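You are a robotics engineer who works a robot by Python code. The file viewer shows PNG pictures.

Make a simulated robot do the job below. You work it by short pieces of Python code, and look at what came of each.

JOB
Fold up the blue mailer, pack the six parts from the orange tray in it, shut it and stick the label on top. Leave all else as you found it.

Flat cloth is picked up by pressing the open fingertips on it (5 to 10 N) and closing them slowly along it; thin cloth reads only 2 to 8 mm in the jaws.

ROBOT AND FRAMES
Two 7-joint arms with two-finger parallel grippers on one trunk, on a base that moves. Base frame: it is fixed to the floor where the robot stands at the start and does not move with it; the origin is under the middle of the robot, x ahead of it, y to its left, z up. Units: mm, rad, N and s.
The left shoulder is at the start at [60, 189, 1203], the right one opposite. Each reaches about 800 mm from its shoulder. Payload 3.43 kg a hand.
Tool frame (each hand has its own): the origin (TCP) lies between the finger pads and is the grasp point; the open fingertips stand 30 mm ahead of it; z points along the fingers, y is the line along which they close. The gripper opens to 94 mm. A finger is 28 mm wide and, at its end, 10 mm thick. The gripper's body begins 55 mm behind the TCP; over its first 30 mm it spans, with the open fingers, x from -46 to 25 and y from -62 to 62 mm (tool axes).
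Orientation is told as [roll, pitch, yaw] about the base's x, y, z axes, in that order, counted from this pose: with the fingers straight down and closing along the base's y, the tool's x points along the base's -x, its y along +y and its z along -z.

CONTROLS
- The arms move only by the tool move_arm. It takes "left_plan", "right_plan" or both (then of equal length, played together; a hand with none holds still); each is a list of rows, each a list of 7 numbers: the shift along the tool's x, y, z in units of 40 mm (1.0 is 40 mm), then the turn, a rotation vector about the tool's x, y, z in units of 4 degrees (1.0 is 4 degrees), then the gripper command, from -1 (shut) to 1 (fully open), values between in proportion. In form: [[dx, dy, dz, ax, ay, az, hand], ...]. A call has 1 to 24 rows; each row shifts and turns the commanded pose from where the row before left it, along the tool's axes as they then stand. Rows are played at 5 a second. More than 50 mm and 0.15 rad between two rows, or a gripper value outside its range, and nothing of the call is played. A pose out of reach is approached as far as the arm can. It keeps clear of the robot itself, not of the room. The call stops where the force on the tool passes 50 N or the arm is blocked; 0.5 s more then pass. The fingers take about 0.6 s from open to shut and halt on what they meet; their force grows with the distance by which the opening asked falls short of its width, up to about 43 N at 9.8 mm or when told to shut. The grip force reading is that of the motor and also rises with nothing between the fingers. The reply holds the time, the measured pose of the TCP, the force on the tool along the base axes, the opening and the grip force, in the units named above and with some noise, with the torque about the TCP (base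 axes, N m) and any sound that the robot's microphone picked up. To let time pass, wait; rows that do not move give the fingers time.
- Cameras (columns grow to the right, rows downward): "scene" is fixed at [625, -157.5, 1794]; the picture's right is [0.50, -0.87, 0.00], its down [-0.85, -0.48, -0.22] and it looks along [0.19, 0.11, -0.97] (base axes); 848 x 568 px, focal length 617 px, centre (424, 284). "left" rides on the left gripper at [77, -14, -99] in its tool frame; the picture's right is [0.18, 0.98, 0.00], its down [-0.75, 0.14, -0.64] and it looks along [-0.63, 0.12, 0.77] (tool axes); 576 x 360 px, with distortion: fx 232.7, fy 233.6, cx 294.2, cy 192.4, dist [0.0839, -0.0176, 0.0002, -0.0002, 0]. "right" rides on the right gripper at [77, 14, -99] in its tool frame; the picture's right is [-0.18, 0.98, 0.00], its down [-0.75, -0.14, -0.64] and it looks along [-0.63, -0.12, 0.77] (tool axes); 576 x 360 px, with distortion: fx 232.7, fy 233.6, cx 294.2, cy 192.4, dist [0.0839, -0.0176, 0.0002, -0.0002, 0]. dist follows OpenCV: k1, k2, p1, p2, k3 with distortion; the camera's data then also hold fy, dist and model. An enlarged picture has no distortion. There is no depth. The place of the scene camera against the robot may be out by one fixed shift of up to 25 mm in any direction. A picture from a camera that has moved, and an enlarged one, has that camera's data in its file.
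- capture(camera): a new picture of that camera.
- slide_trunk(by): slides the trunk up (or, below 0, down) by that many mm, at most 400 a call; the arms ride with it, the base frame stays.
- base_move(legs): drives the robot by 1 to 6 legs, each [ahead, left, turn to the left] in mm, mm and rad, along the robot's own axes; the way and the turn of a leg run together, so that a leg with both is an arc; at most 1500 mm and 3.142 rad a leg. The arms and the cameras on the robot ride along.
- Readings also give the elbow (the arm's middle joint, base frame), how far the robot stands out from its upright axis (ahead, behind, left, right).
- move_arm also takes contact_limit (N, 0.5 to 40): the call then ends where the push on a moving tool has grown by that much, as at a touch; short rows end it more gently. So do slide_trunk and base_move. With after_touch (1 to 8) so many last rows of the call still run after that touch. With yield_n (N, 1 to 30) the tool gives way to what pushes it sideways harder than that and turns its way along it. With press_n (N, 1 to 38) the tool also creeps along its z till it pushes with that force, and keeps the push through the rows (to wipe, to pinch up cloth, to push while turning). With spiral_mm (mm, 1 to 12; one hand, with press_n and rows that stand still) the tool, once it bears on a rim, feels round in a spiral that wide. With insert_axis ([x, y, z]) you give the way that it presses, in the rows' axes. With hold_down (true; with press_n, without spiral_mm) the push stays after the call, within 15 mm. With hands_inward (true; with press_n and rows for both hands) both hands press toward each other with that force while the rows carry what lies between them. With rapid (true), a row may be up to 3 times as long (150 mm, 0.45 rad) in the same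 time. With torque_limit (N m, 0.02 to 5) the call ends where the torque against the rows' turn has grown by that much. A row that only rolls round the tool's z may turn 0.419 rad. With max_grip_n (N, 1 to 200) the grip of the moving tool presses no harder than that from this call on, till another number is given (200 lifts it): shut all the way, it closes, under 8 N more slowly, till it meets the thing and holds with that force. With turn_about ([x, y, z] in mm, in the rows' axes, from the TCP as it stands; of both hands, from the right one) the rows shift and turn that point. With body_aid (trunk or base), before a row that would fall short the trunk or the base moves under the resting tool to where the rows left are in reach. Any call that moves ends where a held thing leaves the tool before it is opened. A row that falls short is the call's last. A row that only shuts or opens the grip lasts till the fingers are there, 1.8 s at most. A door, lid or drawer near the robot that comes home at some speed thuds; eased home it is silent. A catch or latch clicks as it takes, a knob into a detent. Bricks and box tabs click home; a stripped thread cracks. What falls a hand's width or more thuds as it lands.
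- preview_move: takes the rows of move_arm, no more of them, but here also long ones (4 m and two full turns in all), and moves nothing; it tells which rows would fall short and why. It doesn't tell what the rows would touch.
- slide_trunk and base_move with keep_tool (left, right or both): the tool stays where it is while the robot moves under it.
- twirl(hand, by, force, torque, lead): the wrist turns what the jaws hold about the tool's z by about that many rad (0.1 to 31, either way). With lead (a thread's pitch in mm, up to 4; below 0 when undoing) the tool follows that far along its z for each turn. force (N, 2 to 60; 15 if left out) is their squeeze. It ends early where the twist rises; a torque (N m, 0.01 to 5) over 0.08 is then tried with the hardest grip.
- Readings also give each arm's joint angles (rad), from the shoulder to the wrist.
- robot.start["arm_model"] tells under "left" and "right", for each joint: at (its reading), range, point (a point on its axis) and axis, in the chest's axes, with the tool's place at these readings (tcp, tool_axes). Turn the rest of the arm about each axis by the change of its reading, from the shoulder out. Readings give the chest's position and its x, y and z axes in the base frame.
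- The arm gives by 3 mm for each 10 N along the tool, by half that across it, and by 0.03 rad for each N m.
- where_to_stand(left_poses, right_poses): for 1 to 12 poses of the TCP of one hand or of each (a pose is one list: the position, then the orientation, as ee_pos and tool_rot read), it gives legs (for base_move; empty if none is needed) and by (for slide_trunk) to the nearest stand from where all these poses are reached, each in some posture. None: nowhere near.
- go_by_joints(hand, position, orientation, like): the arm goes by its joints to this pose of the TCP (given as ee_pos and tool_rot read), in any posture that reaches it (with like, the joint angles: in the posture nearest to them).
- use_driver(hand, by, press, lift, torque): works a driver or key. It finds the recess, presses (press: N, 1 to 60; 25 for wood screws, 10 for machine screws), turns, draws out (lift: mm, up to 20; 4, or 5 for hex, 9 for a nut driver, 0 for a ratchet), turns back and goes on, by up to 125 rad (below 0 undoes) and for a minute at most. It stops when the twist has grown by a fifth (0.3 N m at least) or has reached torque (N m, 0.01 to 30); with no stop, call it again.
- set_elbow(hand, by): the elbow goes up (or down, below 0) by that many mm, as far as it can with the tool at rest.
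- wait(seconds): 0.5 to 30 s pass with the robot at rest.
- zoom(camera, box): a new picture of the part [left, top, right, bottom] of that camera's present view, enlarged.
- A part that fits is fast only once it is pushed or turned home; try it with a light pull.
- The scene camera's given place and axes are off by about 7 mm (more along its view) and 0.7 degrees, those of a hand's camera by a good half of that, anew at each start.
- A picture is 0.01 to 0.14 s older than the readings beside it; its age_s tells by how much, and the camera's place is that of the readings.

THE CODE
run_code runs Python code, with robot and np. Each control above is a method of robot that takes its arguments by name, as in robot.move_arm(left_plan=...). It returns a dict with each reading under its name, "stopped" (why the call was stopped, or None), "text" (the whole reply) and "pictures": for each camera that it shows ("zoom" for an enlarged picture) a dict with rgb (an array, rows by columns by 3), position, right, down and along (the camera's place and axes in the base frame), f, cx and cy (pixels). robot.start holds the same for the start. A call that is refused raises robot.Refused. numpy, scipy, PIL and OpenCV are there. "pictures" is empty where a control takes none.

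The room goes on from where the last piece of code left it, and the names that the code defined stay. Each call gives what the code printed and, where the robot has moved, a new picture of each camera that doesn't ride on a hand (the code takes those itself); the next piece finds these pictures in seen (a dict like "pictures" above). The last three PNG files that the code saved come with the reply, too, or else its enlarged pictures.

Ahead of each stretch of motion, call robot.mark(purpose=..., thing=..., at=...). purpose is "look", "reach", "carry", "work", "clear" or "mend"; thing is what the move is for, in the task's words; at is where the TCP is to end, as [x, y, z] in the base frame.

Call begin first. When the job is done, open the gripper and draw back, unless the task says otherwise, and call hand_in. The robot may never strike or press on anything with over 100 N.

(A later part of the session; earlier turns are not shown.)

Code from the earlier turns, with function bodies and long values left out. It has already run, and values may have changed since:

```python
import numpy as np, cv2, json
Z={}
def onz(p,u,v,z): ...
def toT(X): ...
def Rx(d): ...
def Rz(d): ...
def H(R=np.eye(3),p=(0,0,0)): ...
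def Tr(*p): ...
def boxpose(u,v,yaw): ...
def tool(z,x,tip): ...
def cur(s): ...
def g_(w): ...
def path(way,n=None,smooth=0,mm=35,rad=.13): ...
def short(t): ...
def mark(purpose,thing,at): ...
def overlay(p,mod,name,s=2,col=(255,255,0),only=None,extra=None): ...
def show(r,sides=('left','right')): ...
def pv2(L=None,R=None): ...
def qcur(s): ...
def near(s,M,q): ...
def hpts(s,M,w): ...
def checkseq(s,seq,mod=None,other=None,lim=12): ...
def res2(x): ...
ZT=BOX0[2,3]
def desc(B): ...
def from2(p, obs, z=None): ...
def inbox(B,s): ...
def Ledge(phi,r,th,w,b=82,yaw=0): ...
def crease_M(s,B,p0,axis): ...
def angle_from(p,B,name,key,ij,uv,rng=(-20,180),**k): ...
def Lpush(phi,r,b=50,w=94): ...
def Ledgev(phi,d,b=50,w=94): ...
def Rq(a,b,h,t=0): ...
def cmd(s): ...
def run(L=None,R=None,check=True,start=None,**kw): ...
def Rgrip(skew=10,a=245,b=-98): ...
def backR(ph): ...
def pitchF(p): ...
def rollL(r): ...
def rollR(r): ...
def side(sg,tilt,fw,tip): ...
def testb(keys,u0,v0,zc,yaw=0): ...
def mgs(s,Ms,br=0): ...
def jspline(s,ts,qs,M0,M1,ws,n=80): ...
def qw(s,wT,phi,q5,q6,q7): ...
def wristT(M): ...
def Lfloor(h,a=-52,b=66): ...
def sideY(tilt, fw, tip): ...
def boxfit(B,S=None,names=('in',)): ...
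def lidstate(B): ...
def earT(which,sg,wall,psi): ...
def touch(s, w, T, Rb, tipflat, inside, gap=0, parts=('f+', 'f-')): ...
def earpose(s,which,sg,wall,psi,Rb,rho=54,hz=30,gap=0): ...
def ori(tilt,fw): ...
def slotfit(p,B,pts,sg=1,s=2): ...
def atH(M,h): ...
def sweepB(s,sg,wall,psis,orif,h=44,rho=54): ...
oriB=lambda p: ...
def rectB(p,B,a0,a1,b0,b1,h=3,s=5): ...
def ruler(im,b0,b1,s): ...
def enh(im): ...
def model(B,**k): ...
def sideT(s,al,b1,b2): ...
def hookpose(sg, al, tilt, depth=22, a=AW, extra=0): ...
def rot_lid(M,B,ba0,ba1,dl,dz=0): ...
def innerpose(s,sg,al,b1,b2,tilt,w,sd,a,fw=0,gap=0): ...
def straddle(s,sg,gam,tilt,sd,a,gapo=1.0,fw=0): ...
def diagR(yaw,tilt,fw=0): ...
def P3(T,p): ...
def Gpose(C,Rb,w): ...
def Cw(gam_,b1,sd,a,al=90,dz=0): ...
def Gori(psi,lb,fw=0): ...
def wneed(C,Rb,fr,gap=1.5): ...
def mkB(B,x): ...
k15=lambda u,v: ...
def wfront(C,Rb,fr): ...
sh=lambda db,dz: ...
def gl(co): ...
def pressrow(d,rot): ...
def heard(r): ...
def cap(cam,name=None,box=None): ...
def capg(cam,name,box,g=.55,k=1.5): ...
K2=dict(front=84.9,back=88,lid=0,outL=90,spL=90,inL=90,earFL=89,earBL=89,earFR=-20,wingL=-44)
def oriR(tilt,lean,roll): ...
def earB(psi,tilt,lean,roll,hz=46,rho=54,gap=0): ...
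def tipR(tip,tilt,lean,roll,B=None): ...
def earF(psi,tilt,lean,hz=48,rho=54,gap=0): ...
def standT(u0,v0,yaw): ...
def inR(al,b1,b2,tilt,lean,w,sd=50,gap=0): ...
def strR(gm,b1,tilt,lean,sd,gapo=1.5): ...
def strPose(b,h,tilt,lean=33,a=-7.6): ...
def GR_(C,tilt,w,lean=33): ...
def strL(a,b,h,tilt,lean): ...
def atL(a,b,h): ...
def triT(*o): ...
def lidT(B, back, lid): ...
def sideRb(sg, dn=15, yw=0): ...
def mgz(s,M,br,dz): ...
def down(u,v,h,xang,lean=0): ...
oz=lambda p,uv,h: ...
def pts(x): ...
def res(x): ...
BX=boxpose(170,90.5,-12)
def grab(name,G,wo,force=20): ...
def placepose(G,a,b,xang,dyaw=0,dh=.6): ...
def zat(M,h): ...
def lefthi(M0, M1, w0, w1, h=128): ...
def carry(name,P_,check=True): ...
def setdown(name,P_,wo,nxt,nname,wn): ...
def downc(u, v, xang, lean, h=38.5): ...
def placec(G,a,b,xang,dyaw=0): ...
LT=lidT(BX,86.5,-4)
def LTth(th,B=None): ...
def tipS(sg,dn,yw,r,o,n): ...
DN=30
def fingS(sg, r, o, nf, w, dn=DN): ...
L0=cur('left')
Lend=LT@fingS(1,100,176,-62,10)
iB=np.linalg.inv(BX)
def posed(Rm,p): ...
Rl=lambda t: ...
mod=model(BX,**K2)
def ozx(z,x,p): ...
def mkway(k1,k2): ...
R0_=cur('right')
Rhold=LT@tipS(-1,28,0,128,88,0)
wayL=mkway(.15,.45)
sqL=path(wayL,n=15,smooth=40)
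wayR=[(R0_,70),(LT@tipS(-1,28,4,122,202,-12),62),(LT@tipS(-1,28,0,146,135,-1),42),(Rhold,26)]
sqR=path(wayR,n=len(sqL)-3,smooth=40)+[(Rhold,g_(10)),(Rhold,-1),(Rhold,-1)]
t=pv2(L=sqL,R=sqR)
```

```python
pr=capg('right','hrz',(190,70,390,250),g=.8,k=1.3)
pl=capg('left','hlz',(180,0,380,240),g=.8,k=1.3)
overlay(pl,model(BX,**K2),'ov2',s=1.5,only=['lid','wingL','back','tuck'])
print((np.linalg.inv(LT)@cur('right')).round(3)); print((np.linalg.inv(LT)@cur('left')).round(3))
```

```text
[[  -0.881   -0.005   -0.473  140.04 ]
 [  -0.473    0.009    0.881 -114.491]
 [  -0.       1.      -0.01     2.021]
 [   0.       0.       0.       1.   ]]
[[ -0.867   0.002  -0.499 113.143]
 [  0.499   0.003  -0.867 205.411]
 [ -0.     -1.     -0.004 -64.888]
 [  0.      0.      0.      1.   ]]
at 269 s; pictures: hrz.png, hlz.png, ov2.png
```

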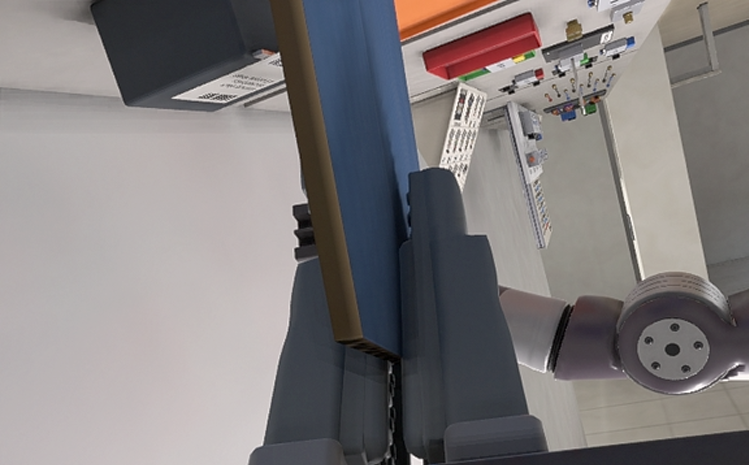

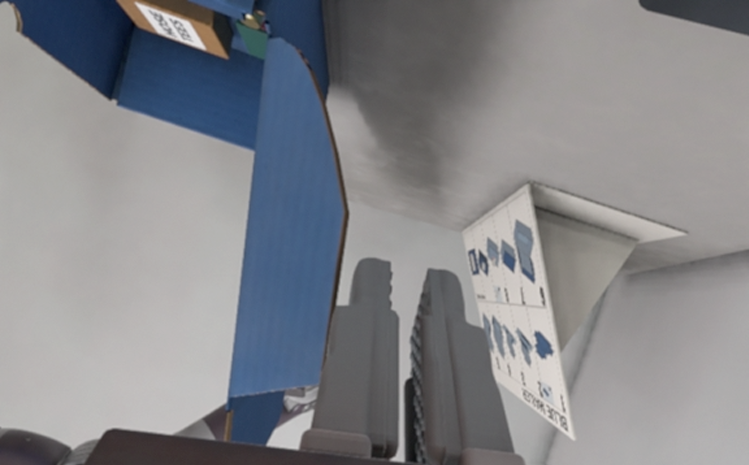

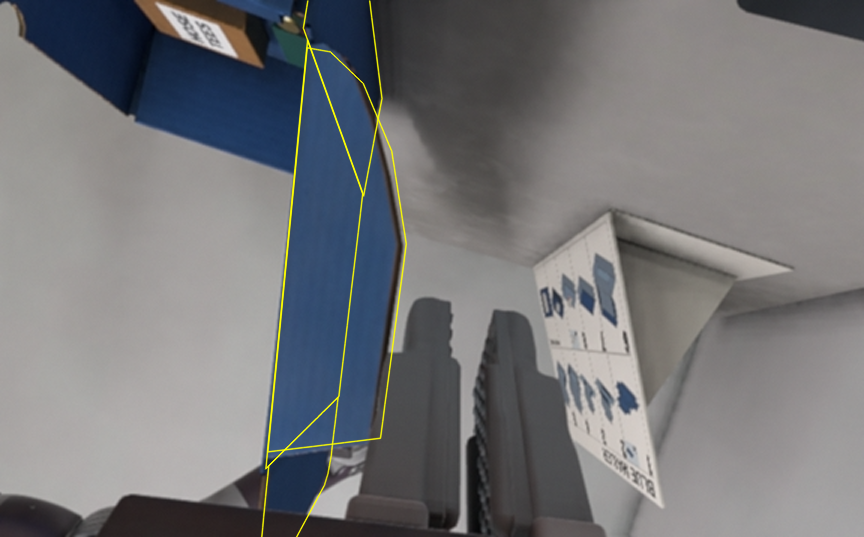

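```python
DNn=1.5
pts_=[(176,-62,10),(149,-60,14),(148,-52,20),(160,-33.5,38),(164,-11.5,50),(166,5,53),(157,24.3,53),(139,38.4,53),(122,43,53),(106,42.8,50),(89,33.6,40),(77,21.6,28),(70,9,14),(68,5,8)]
rr=np.linspace(100,104,len(pts_))
way=[(LT@fingS(1,r_,o,nf+DNn,w),w) for r_,(o,nf,w) in zip(rr,pts_)]
way[0]=(cur('left'),10)
sq=path(way,n=19,smooth=3)
Lpinch=LT@tipS(1,DN,0,104,68,DNn+1)
sq+=[(Lpinch,-1),(Lpinch,-1)]
for M,g in sq: print((np.linalg.inv(LT)@M@[0,-(g+1)*47/2,30,1])[:3].round(0),round((g+1)*47),end=' | ')
m2={k:v for k,v in mod.items() if k not in('wingL',)}
checkseq('left',sq,m2,other=('right',cur('right'),7),lim=6)
t=pv2(L=sq); print(t)
if 'every row' in t:
    mark('work','left wing of the lid',Lpinch)
    r=run(L=sq,check=False); heard(r); show(r,['right'])
    K2['wingL']=177
    p=cap('scene','s1',(110,180,410,420)); overlay(p,model(BX,**K2),'ov',s=1.5)
    pl=cap('left','hl'); overlay(pl,model(BX,**K2),'ov2',s=2,only=['lid','wingL','back','tuck','spL'])
```

```text
[ 99. 169. -59.] 11 | [100. 158. -59.] 13 | [100. 150. -53.] 18 | [101. 155. -39.] 31 | [101. 161. -26.] 41 | [101. 164. -11.] 50 | [101. 165.   1.] 52 | [102. 163.  12.] 53 | [102. 159.  22.] 53 | [102. 152.  30.] 53 | [102. 143.  37.] 53 | [102. 133.  41.] 53 | [102. 123.  44.] 53 | [103. 112.  44.] 51 | [103. 101.  42.] 47 | [103.  91.  36.] 41 | [103.  81.  27.] 32 | [104.  73.  16.] 20 | [104.  68.   6.] 8 | [104.  68.   2.] 0 | [104.  68.   2.] 0 | left 16 {'f+/lid': 5.8}
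left 17 {'f+/lid': 4.9}
left 18 {'f+/lid': 2.4, 'f-/lid': 5.6}
left 19 {'f+/lid': 0.9, 'f-/lid': 1.6}
left 20 {'f+/lid': 0.9, 'f-/lid': 1.6}
every row is in reach
t 273.6 stopped None ["left joints allow a turn about the tool's z of: [4.189, -2.094]", 'stops so far: 2, the hardest at 67 N']
left T [286.8 163.3 193.4] err [-0.5  1.6  1.9] 1.6deg F [-1.5 16.8  0.5] M [-0.08 -0.1  -0.9 ] w 9.1 43.2 q [ 0.17  0.74  0.61  1.03 -2.12 -1.38  0.9 ]
t 273.6 stopped None ["left joints allow a turn about the tool's z of: [4.189, -2.094]", 'stops so far: 2, the hardest at 67 N']
right T [247.4 -48.4 214.5] err [-1.9 -5.   0.4] 1.0deg F [  1.3 -17.3   0.1] M [-0.06 -0.11  0.05] w 6.6 42.7 q [ 0.24  0.77  0.45  1.16 -2.12 -1.4   0.87]
at 274 s; pictures: scene, ov.png, hl.png, ov2.png
```

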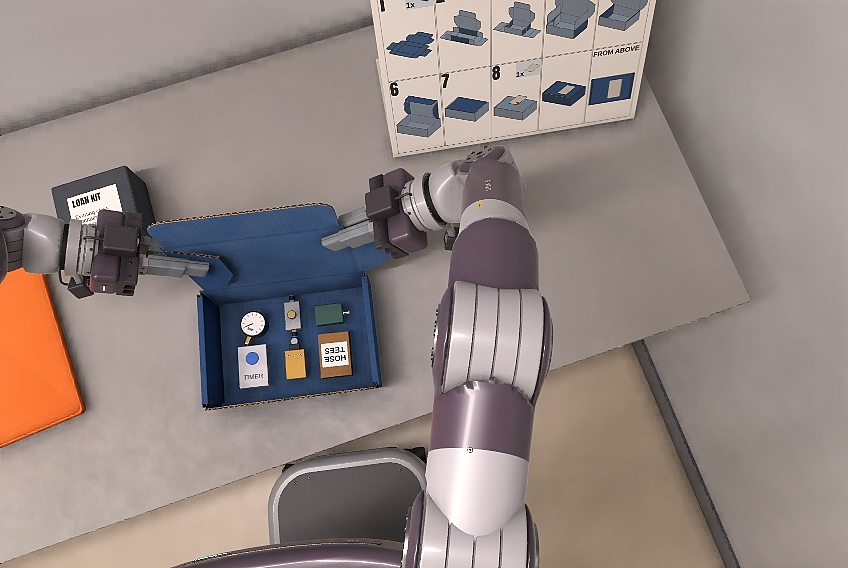

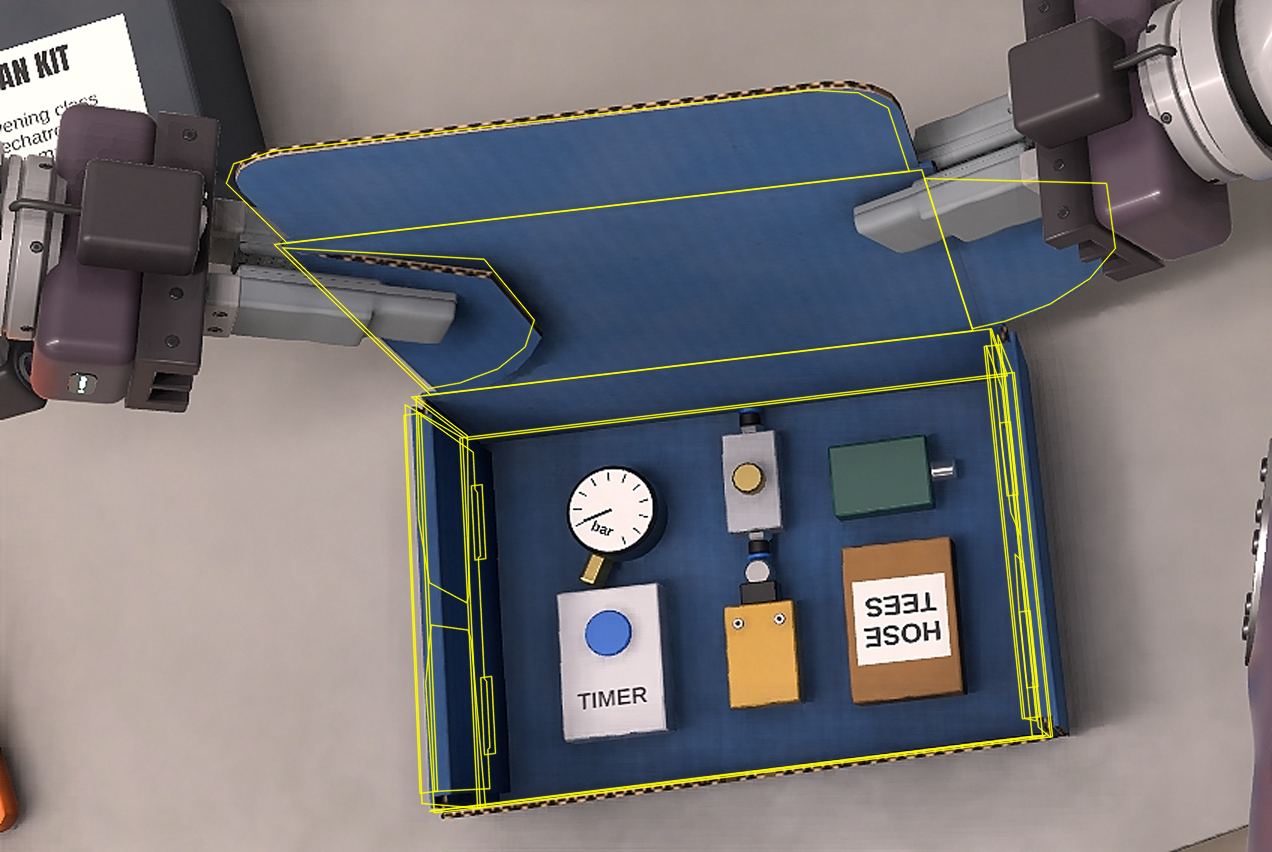

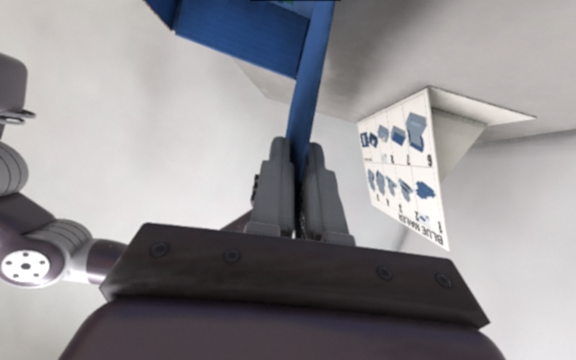

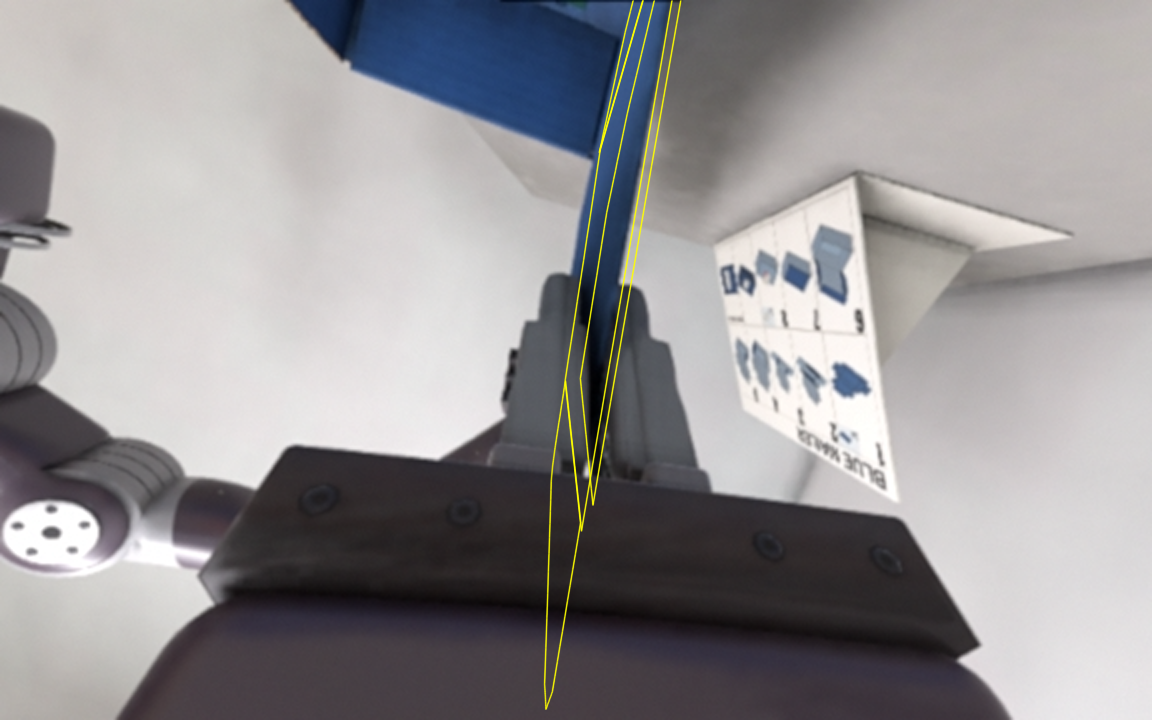

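```python
Rc=cmd('right')
print((np.linalg.inv(LT)@Rc@[0,0,30,1]).round(1))
Rbeh=LT@tipS(-1,28,0,106,172,-30)
way=[(Rc@Tr(0,0,-2),30),(LT@tipS(-1,28,0,164,155,-4),26),(LT@tipS(-1,28,0,160,170,-30),12),(Rbeh,0)]
sq=[(Rc@Tr(0,0,-1),g_(18)),(way[0][0],g_(30))]+path(way,n=7,smooth=8)
BXs=mkB(BX,(0,-8,0))
checkseq('right',sq,model(BXs,**K2),lim=7)
t=pv2(R=sq); print(t)
if 'every row' in t:
    mark('reach','right wing of the lid',Rbeh)
    r=run(R=sq,check=False); heard(r); show(r,['left'])
    p=cap('scene','s1',(110,180,410,420)); overlay(p,model(BXs,**K2),'ov',s=1.5)
    pr=cap('right','hr'); overlay(pr,model(BXs,**K2),'ov2',s=2,only=['lid','wingR','back','tuck','spR'])
```

```text
[126.5 -87.5   1.4   1. ]
every row is in reach
t 275.9 stopped None ["right joints allow a turn about the tool's z of: [2.094, -4.189]", 'stops so far: 2, the hardest at 67 N']
right T [ 259.2 -131.   186.7] err [ 1.   0.2 -1.6] 0.7deg F [0.4 0.3 0.4] M [ 0.01 -0.06  0.  ] w 0.0 32.6 q [ 0.37  1.08  0.29  0.86 -2.21 -1.59  0.95]
t 275.9 stopped None ["right joints allow a turn about the tool's z of: [2.094, -4.189]", 'stops so far: 2, the hardest at 67 N']
left T [287.9 158.  192.6] err [ 0.6 -3.6  1.1] 0.6deg F [-0.8  0.5 -0.1] M [-0.05  0.03 -0.16] w 8.6 41.1 q [ 0.16  0.73  0.62  1.04 -2.1  -1.36  0.9 ]
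at 276 s; pictures: scene, ov.png, hr.png, ov2.png
```

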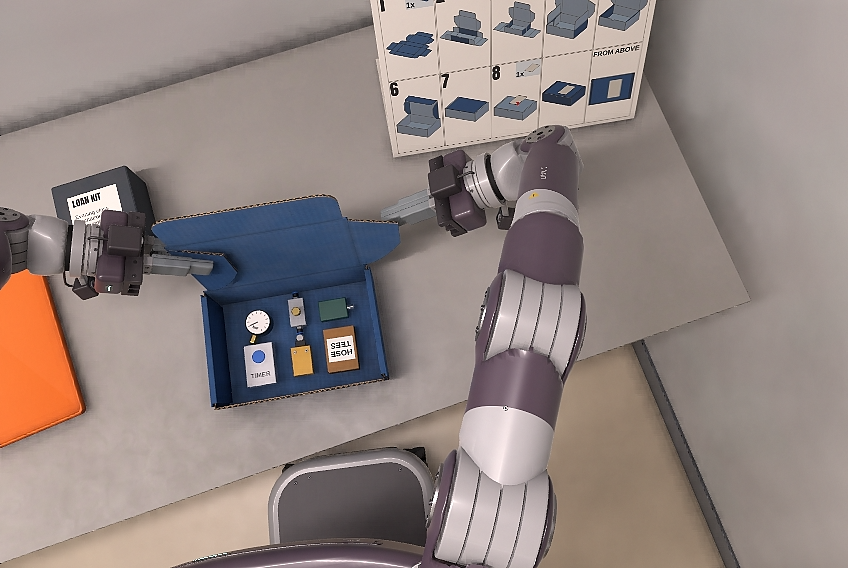

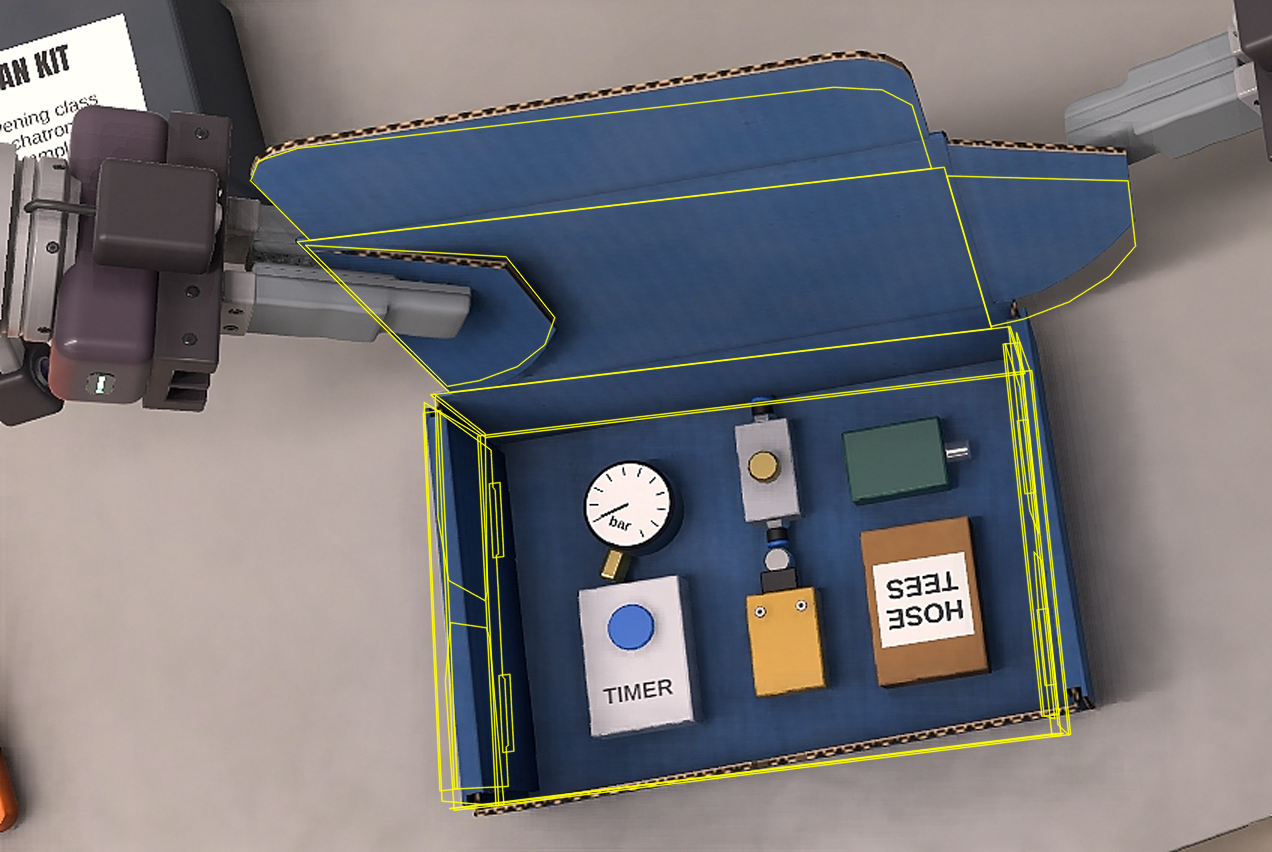

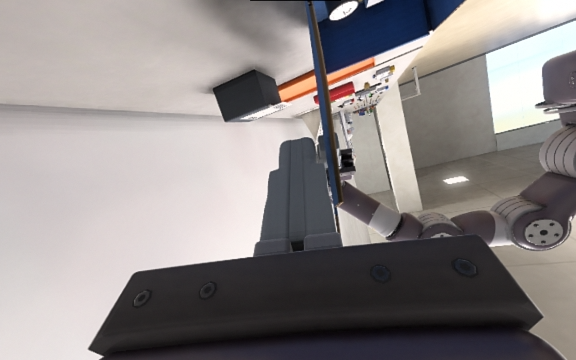

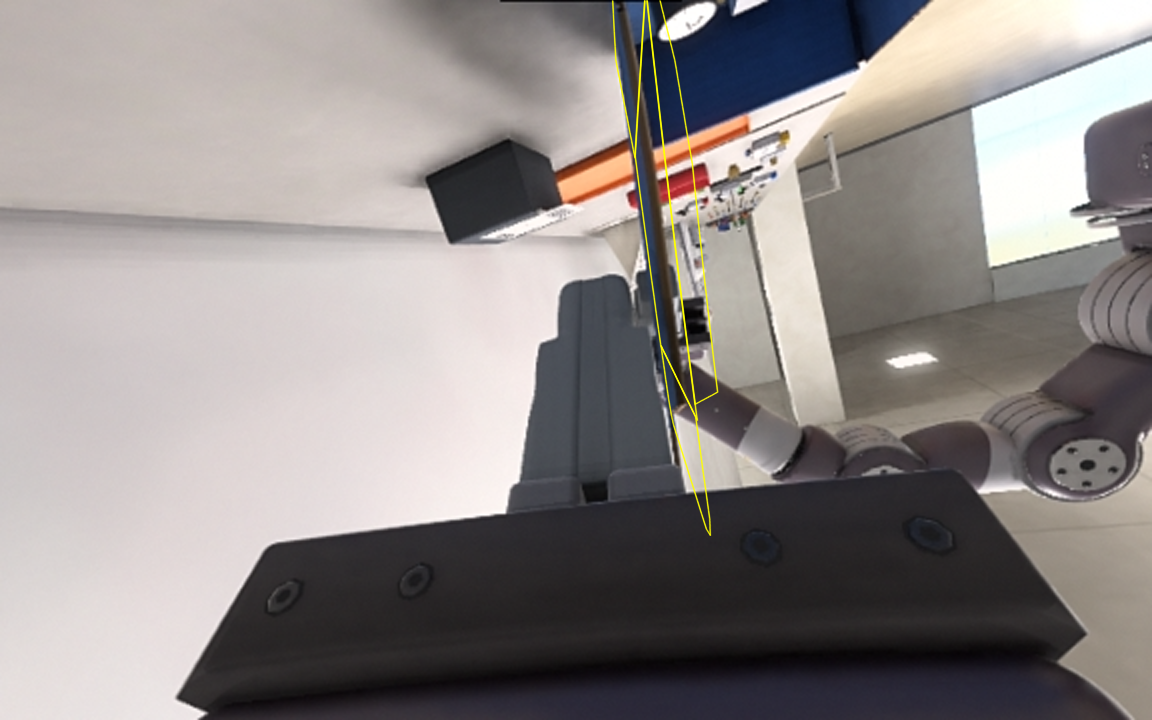

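```python
p=Z['s1']
a0=np.array([(733,478),(597,637),(727,625),(769,620),(840,702),(953,690),(814,446),(912,435)])/1.5
a1=np.array([(764,466),(631,627),(760,611),(801,605),(877,686),(990,671),(843,433),(941,417)])/1.5
X0=np.array([toT(onz(p,u,v,ZT+24))[:2] for u,v in a0]); X1=np.array([toT(onz(p,u,v,ZT+24))[:2] for u,v in a1])
def rigid2(X0,X1):
    c0,c1=X0.mean(0),X1.mean(0); U,_,Vt=np.linalg.svd((X1-c1).T@(X0-c0)); Rr=U@Vt; return Rr,c1-Rr@c0,np.abs((X0@Rr.T+c1-Rr@c0)-X1).max()
Rr,tt,e=rigid2(X0,X1); print(np.degrees(np.arctan2(Rr[1,0],Rr[0,0])),Rr@[170,90.5]+tt,e)
BX1=boxpose(*(Rr@[170,90.5]+tt),-12+np.degrees(np.arctan2(Rr[1,0],Rr[0,0])))
overlay(p,model(BX1,**K2),'ov',s=1.5)
overlay(Z['hr'],model(BX1,**K2),'ov2',s=2,only=['lid','wingR','back','tuck','spR'])
pl=cap('left','hl'); overlay(pl,model(BX1,**K2),'ov3',s=2,only=['lid','wingL','back','tuck','spL','front','inR'])
LT1=lidT(BX1,86.5,-4)
for s in('left','right'): print((np.linalg.inv(LT1)@cur(s)@Tr(0,0,30)).round(3))
```

```text
1.406856211726962 [170.972  75.349] 0.700485123317165
[[ -0.867  -0.007  -0.498 105.127]
 [  0.498  -0.029  -0.867  76.765]
 [ -0.009  -1.      0.029   3.675]
 [  0.      0.      0.      1.   ]]
[[  -0.888    0.005   -0.459  103.695]
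 [  -0.459    0.019    0.888 -159.939]
 [   0.013    1.      -0.014  -23.045]
 [   0.       0.       0.       1.   ]]
at 276 s; pictures: ov2.png, hl.png, ov3.png
```

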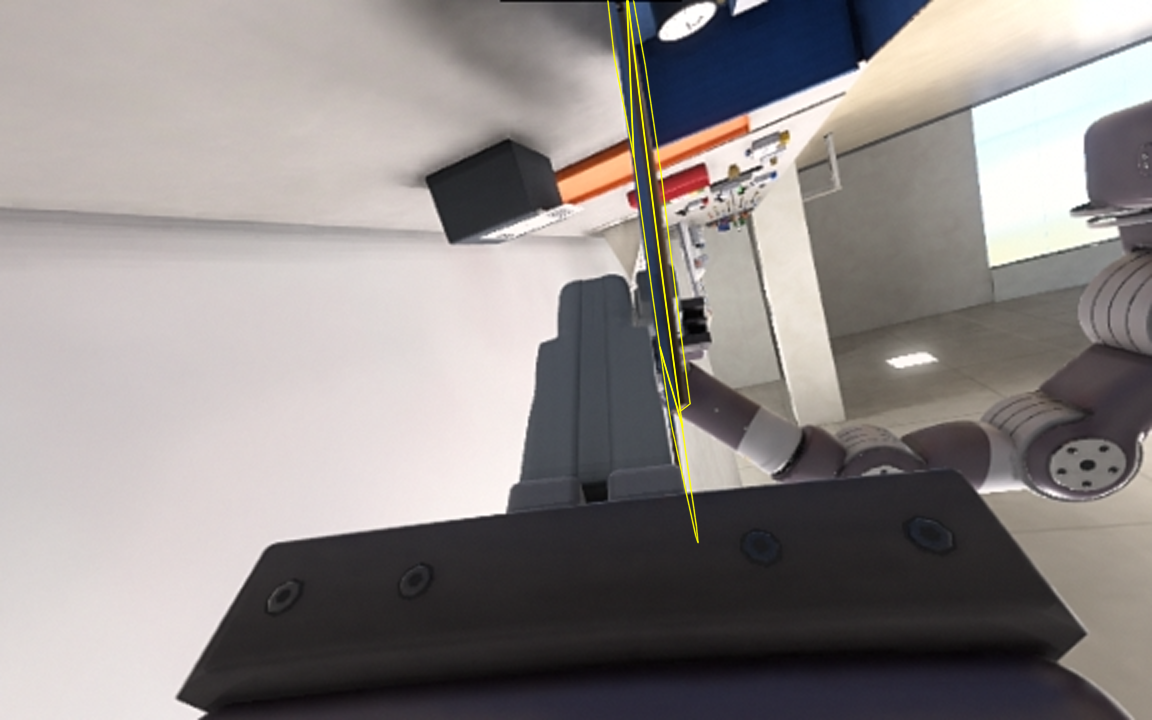

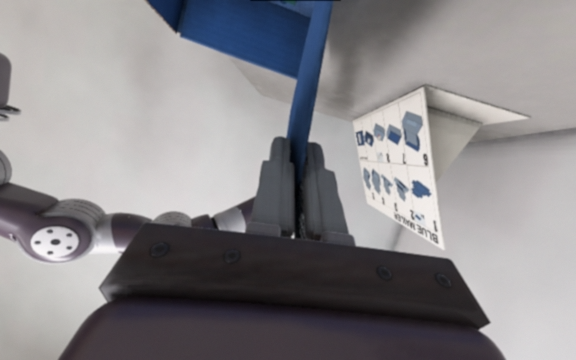

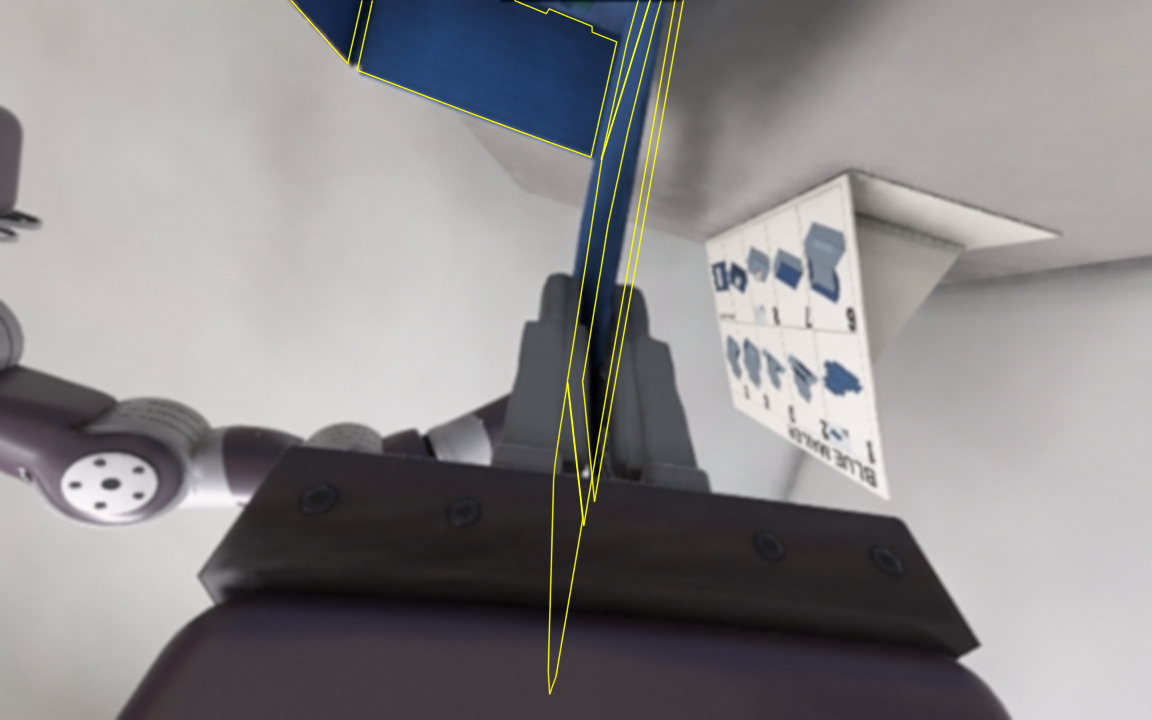

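```python
BX=BX1; LT=LT1
pts_=[(104,160,-23),(106,163,-10),(108,166,5),(110,157,24.5),(111,139,39),(112,122,46),(112,111,48)]
way=[(LT@tipS(-1,28,0,r_,o,n_),0) for r_,o,n_ in pts_]; way[0]=(cur('right'),0)
sq=path(way,n=9,smooth=2)
for M,g in sq: print((np.linalg.inv(LT)@M@[0,0,30,1])[:3].round(0),end=' | ')
t=pv2(R=sq); print(t)
if 'every row' in t:
    mark('work','right wing of the lid',sq[-1][0])
    r=run(R=sq,check=False); heard(r); show(r,['left'])
    K2['wingR']=105
    p=cap('scene','s1',(110,180,410,420)); overlay(p,model(BX,**K2),'ov',s=1.5)
    pr=cap('right','hr'); overlay(pr,model(BX,**K2),'ov2',s=2,only=['lid','wingR','back','tuck','spR'])
    pl=cap('left','hl'); overlay(pl,model(BX,**K2),'ov3',s=2,only=['lid','wingR','front','inR'])
```

```text
[ 106. -163.  -12.] | [ 107. -165.   -1.] | [ 109. -163.   10.] | [ 110. -159.   20.] | [ 110. -151.   29.] | [ 111. -143.   36.] | [ 111. -133.   42.] | [ 112. -122.   46.] | [ 112. -111.   48.] | every row is in reach
t 278.0 stopped None ["right joints allow a turn about the tool's z of: [2.269, -3.84]", 'stops so far: 2, the hardest at 67 N']
right T [200.6 -70.1 205.7] err [ 0.1 -0.1  1.2] 0.3deg F [ 2.3 -3.1 -1.2] M [ 0.02  0.01 -0.07] w 0.0 32.9 q [ 0.33  0.7   0.51  1.26 -2.18 -1.42  0.75]
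t 278.0 stopped None ["right joints allow a turn about the tool's z of: [2.269, -3.84]", 'stops so far: 2, the hardest at 67 N']
left T [286.5 159.5 191.9] err [-0.8 -2.2  0.4] 0.9deg F [-1.1  3.7 -0.6] M [-0.08  0.03 -0.47] w 8.7 41.8 q [ 0.16  0.74  0.61  1.03 -2.1  -1.36  0.9 ]
at 278 s; pictures: scene, ov2.png, hl.png, ov3.png
```

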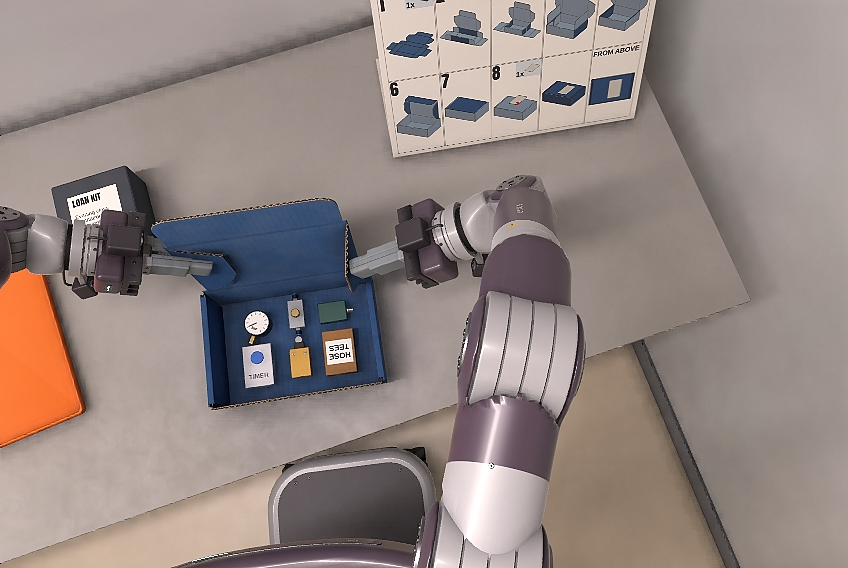

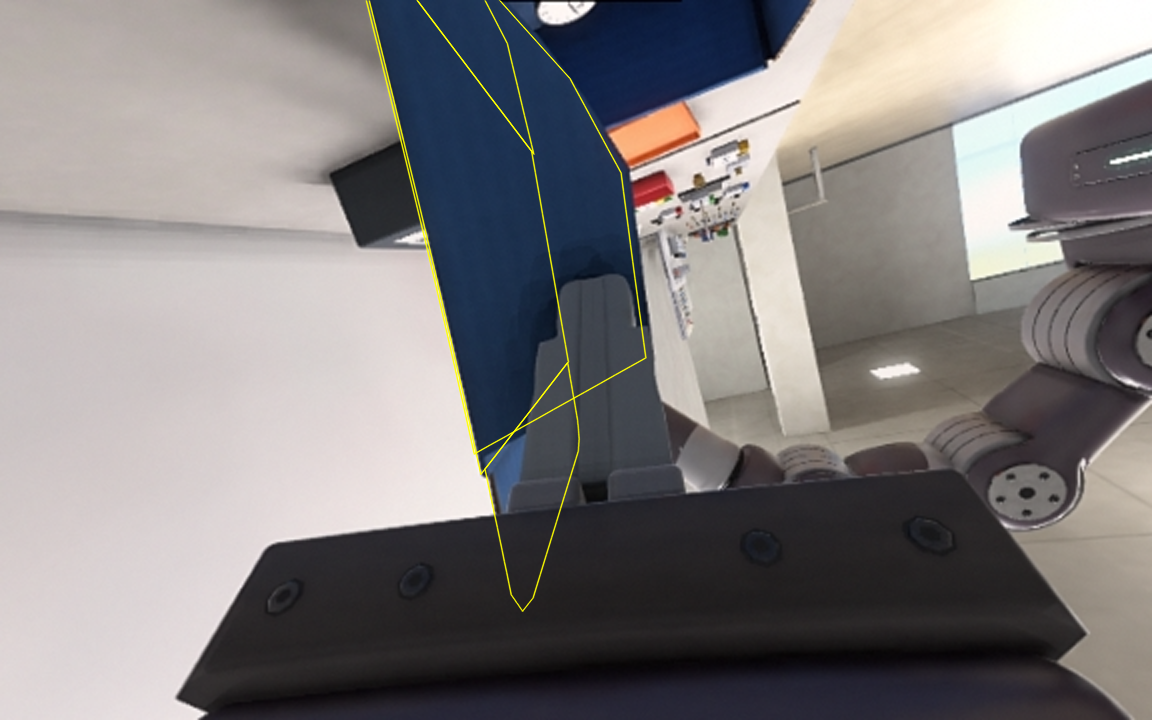

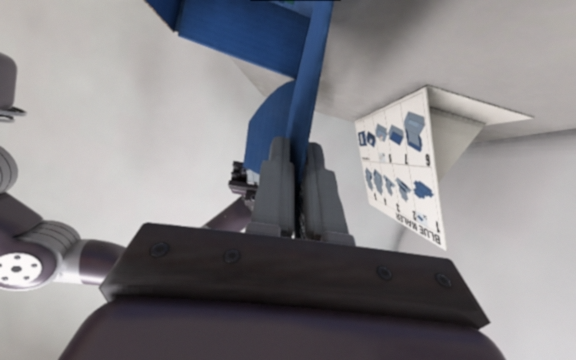

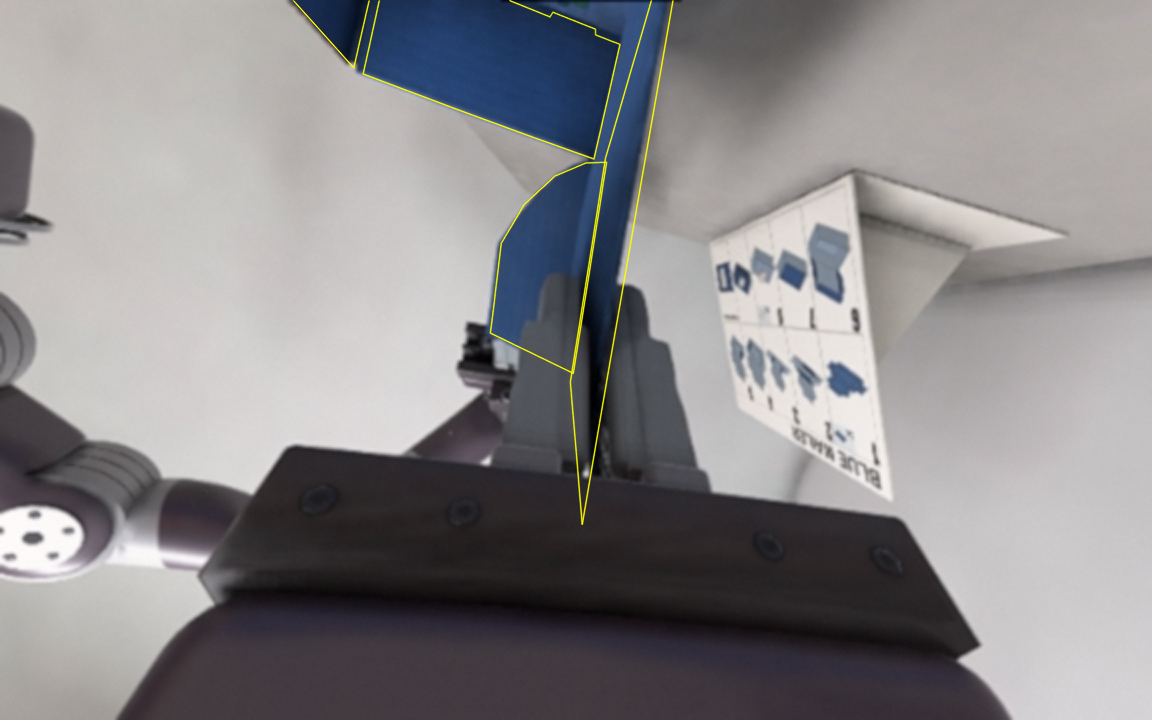

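```python
p=Z['s1']; overlay(p,model(BX,**K2),'ov',s=1.5)
p2=capg('scene','s2',(310,205,400,300),g=.8,k=1.3); overlay(p2,model(BX,**K2),'ov2',s=1.5,only=['wingR','spR'])
```

```text
at 278 s; pictures: ov.png, s2.png, ov2.png
```

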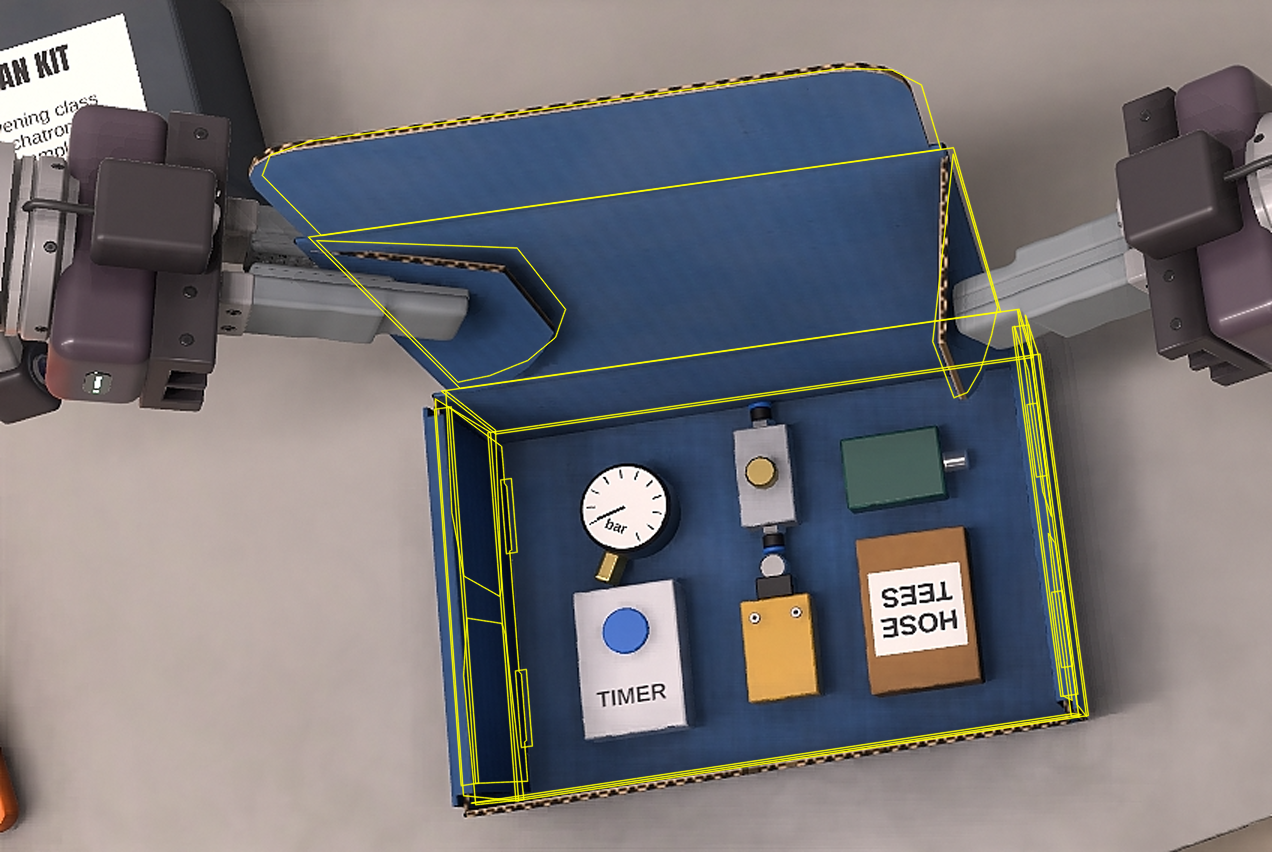

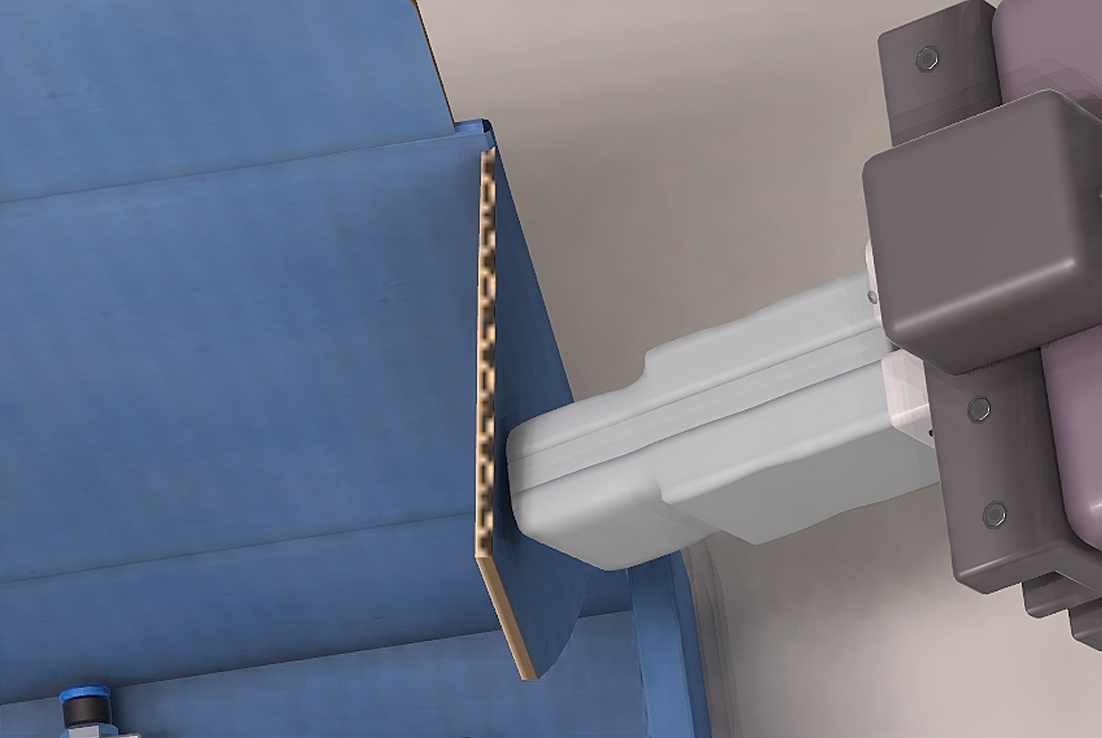

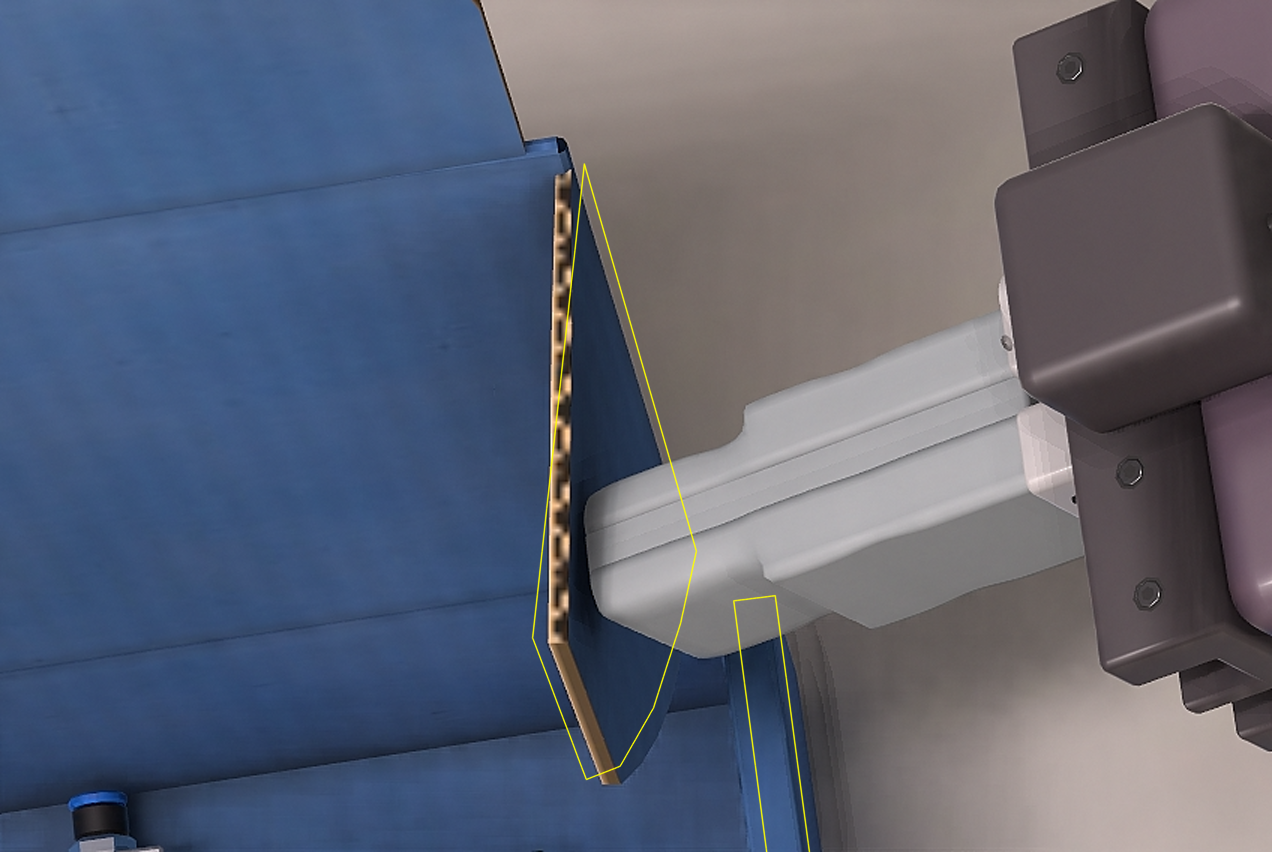

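```python
a2=np.array([(760,472),(625,631),(754,617),(795,612),(871,695),(984,680),(840,440),(938,426)])/1.5
X2=np.array([toT(onz(p,u,v,ZT+24))[:2] for u,v in a2]); Rr,tt,e=rigid2(X0,X2); yw_=np.degrees(np.arctan2(Rr[1,0],Rr[0,0]))
BX=boxpose(*(Rr@[170,90.5]+tt),-12+yw_); print(desc(BX),e); LT=LTth(97.5)
NL=np.linalg.inv(LT)@cur('left'); print((NL@Tr(0,0,30)).round(3))
Rw0=cur('right')[:3,:3]; tR=(np.linalg.inv(LT)@cur('right')@[0,0,30,1])[:3]; print(tR)
def Rori(yw,dn=0): return BX[:3,:3]@Rz(-yw)@Rx(-dn)@BX[:3,:3].T@Rw0
def Rtip(P,yw=0,dn=0): Rm=Rori(yw,dn); return H(Rm,P-30*Rm[:,2])
print(Rori(12,0)[:,2]@BX[:3,:3],Rori(0,20)[:,2]@BX[:3,:3])
ths=np.linspace(97.5,47,11)[1:]
sL=[(Tr(0,0,1.0*(97.5-th)/50)@LTth(th)@NL,-1) for th in ths]
sR=[(Rtip(P3(LTth(th),tR+np.array([0,1.5,0])*min(1,(97.5-th)/15)),10*(97.5-th)/50),-1) for th in ths]
mods=[model(BX,**{**K2,'lid':180-86.5-th}) for th in ths]
checkseq('right',sR,[{k:v for k,v in m.items() if k!='wingR'} for m in mods],lim=10)
checkseq('left',sL,[{k:v for k,v in m.items() if k not in('wingL','lid')} for m in mods],lim=10)
t=pv2(L=sL,R=sR); print(t)
if 'every row' in t:
    mark('work','lid of the blue mailer',sL[-1][0])
    r=run(L=sL,R=sR,check=False); heard(r)
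    K2['lid']=180-86.5-47; K2['wingR']=102
    p=cap('scene','s1',(130,210,430,450)); overlay(p,model(BX,**K2),'ov',s=1.5)
    pr=cap('right','hr'); overlay(pr,model(BX,**K2),'ov2',s=2,only=['lid','wingR','back','tuck','spR','outR'])
    pl=cap('left','hl'); overlay(pl,model(BX,**K2),'ov3',s=2,only=['lid','wingR','front','inR','spL'])
    import os; os.utime('ov.png'); os.utime('ov2.png'); os.utime('ov3.png')
```

```text
(array([169. ,  78.2,   0. ]), array([  0. ,   0. , -11.4])) 0.8714936362475783
[[ -0.867  -0.005  -0.498 104.365]
 [  0.498  -0.025  -0.867  76.839]
 [ -0.008  -1.      0.024   4.004]
 [  0.      0.      0.      1.   ]]
[ 113.682 -112.756   44.   ]
[ 0.113  0.876 -0.468] [-0.072  0.667 -0.741]
every row is in reach
t 280.4 stopped None ["left joints allow a turn about the tool's z of: [2.618, -3.84]", "right joints allow a turn about the tool's z of: [2.618, -3.665]", 'stops so far: 2, the hardest at 67 N']
left T [193.7 177.2 161.2] err [ 1.4 -1.2  2. ] 1.3deg F [0.  0.7 3.4] M [0.09 0.03 0.  ] w 8.8 42.0 q [ 0.24  0.18  1.27  1.4  -1.56 -1.15 -0.51]
right T [116.1 -53.9 139.5] err [-0.9 -2.2 -0.9] 0.3deg F [-1.1 -1.3 -0.6] M [-0.05 -0.02 -0.02] w 0.0 32.3 q [ 0.43  0.57  0.73  1.58 -2.03 -1.18  0.4 ]
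at 280 s; pictures: scene, ov.png, ov2.png, ov3.png
```

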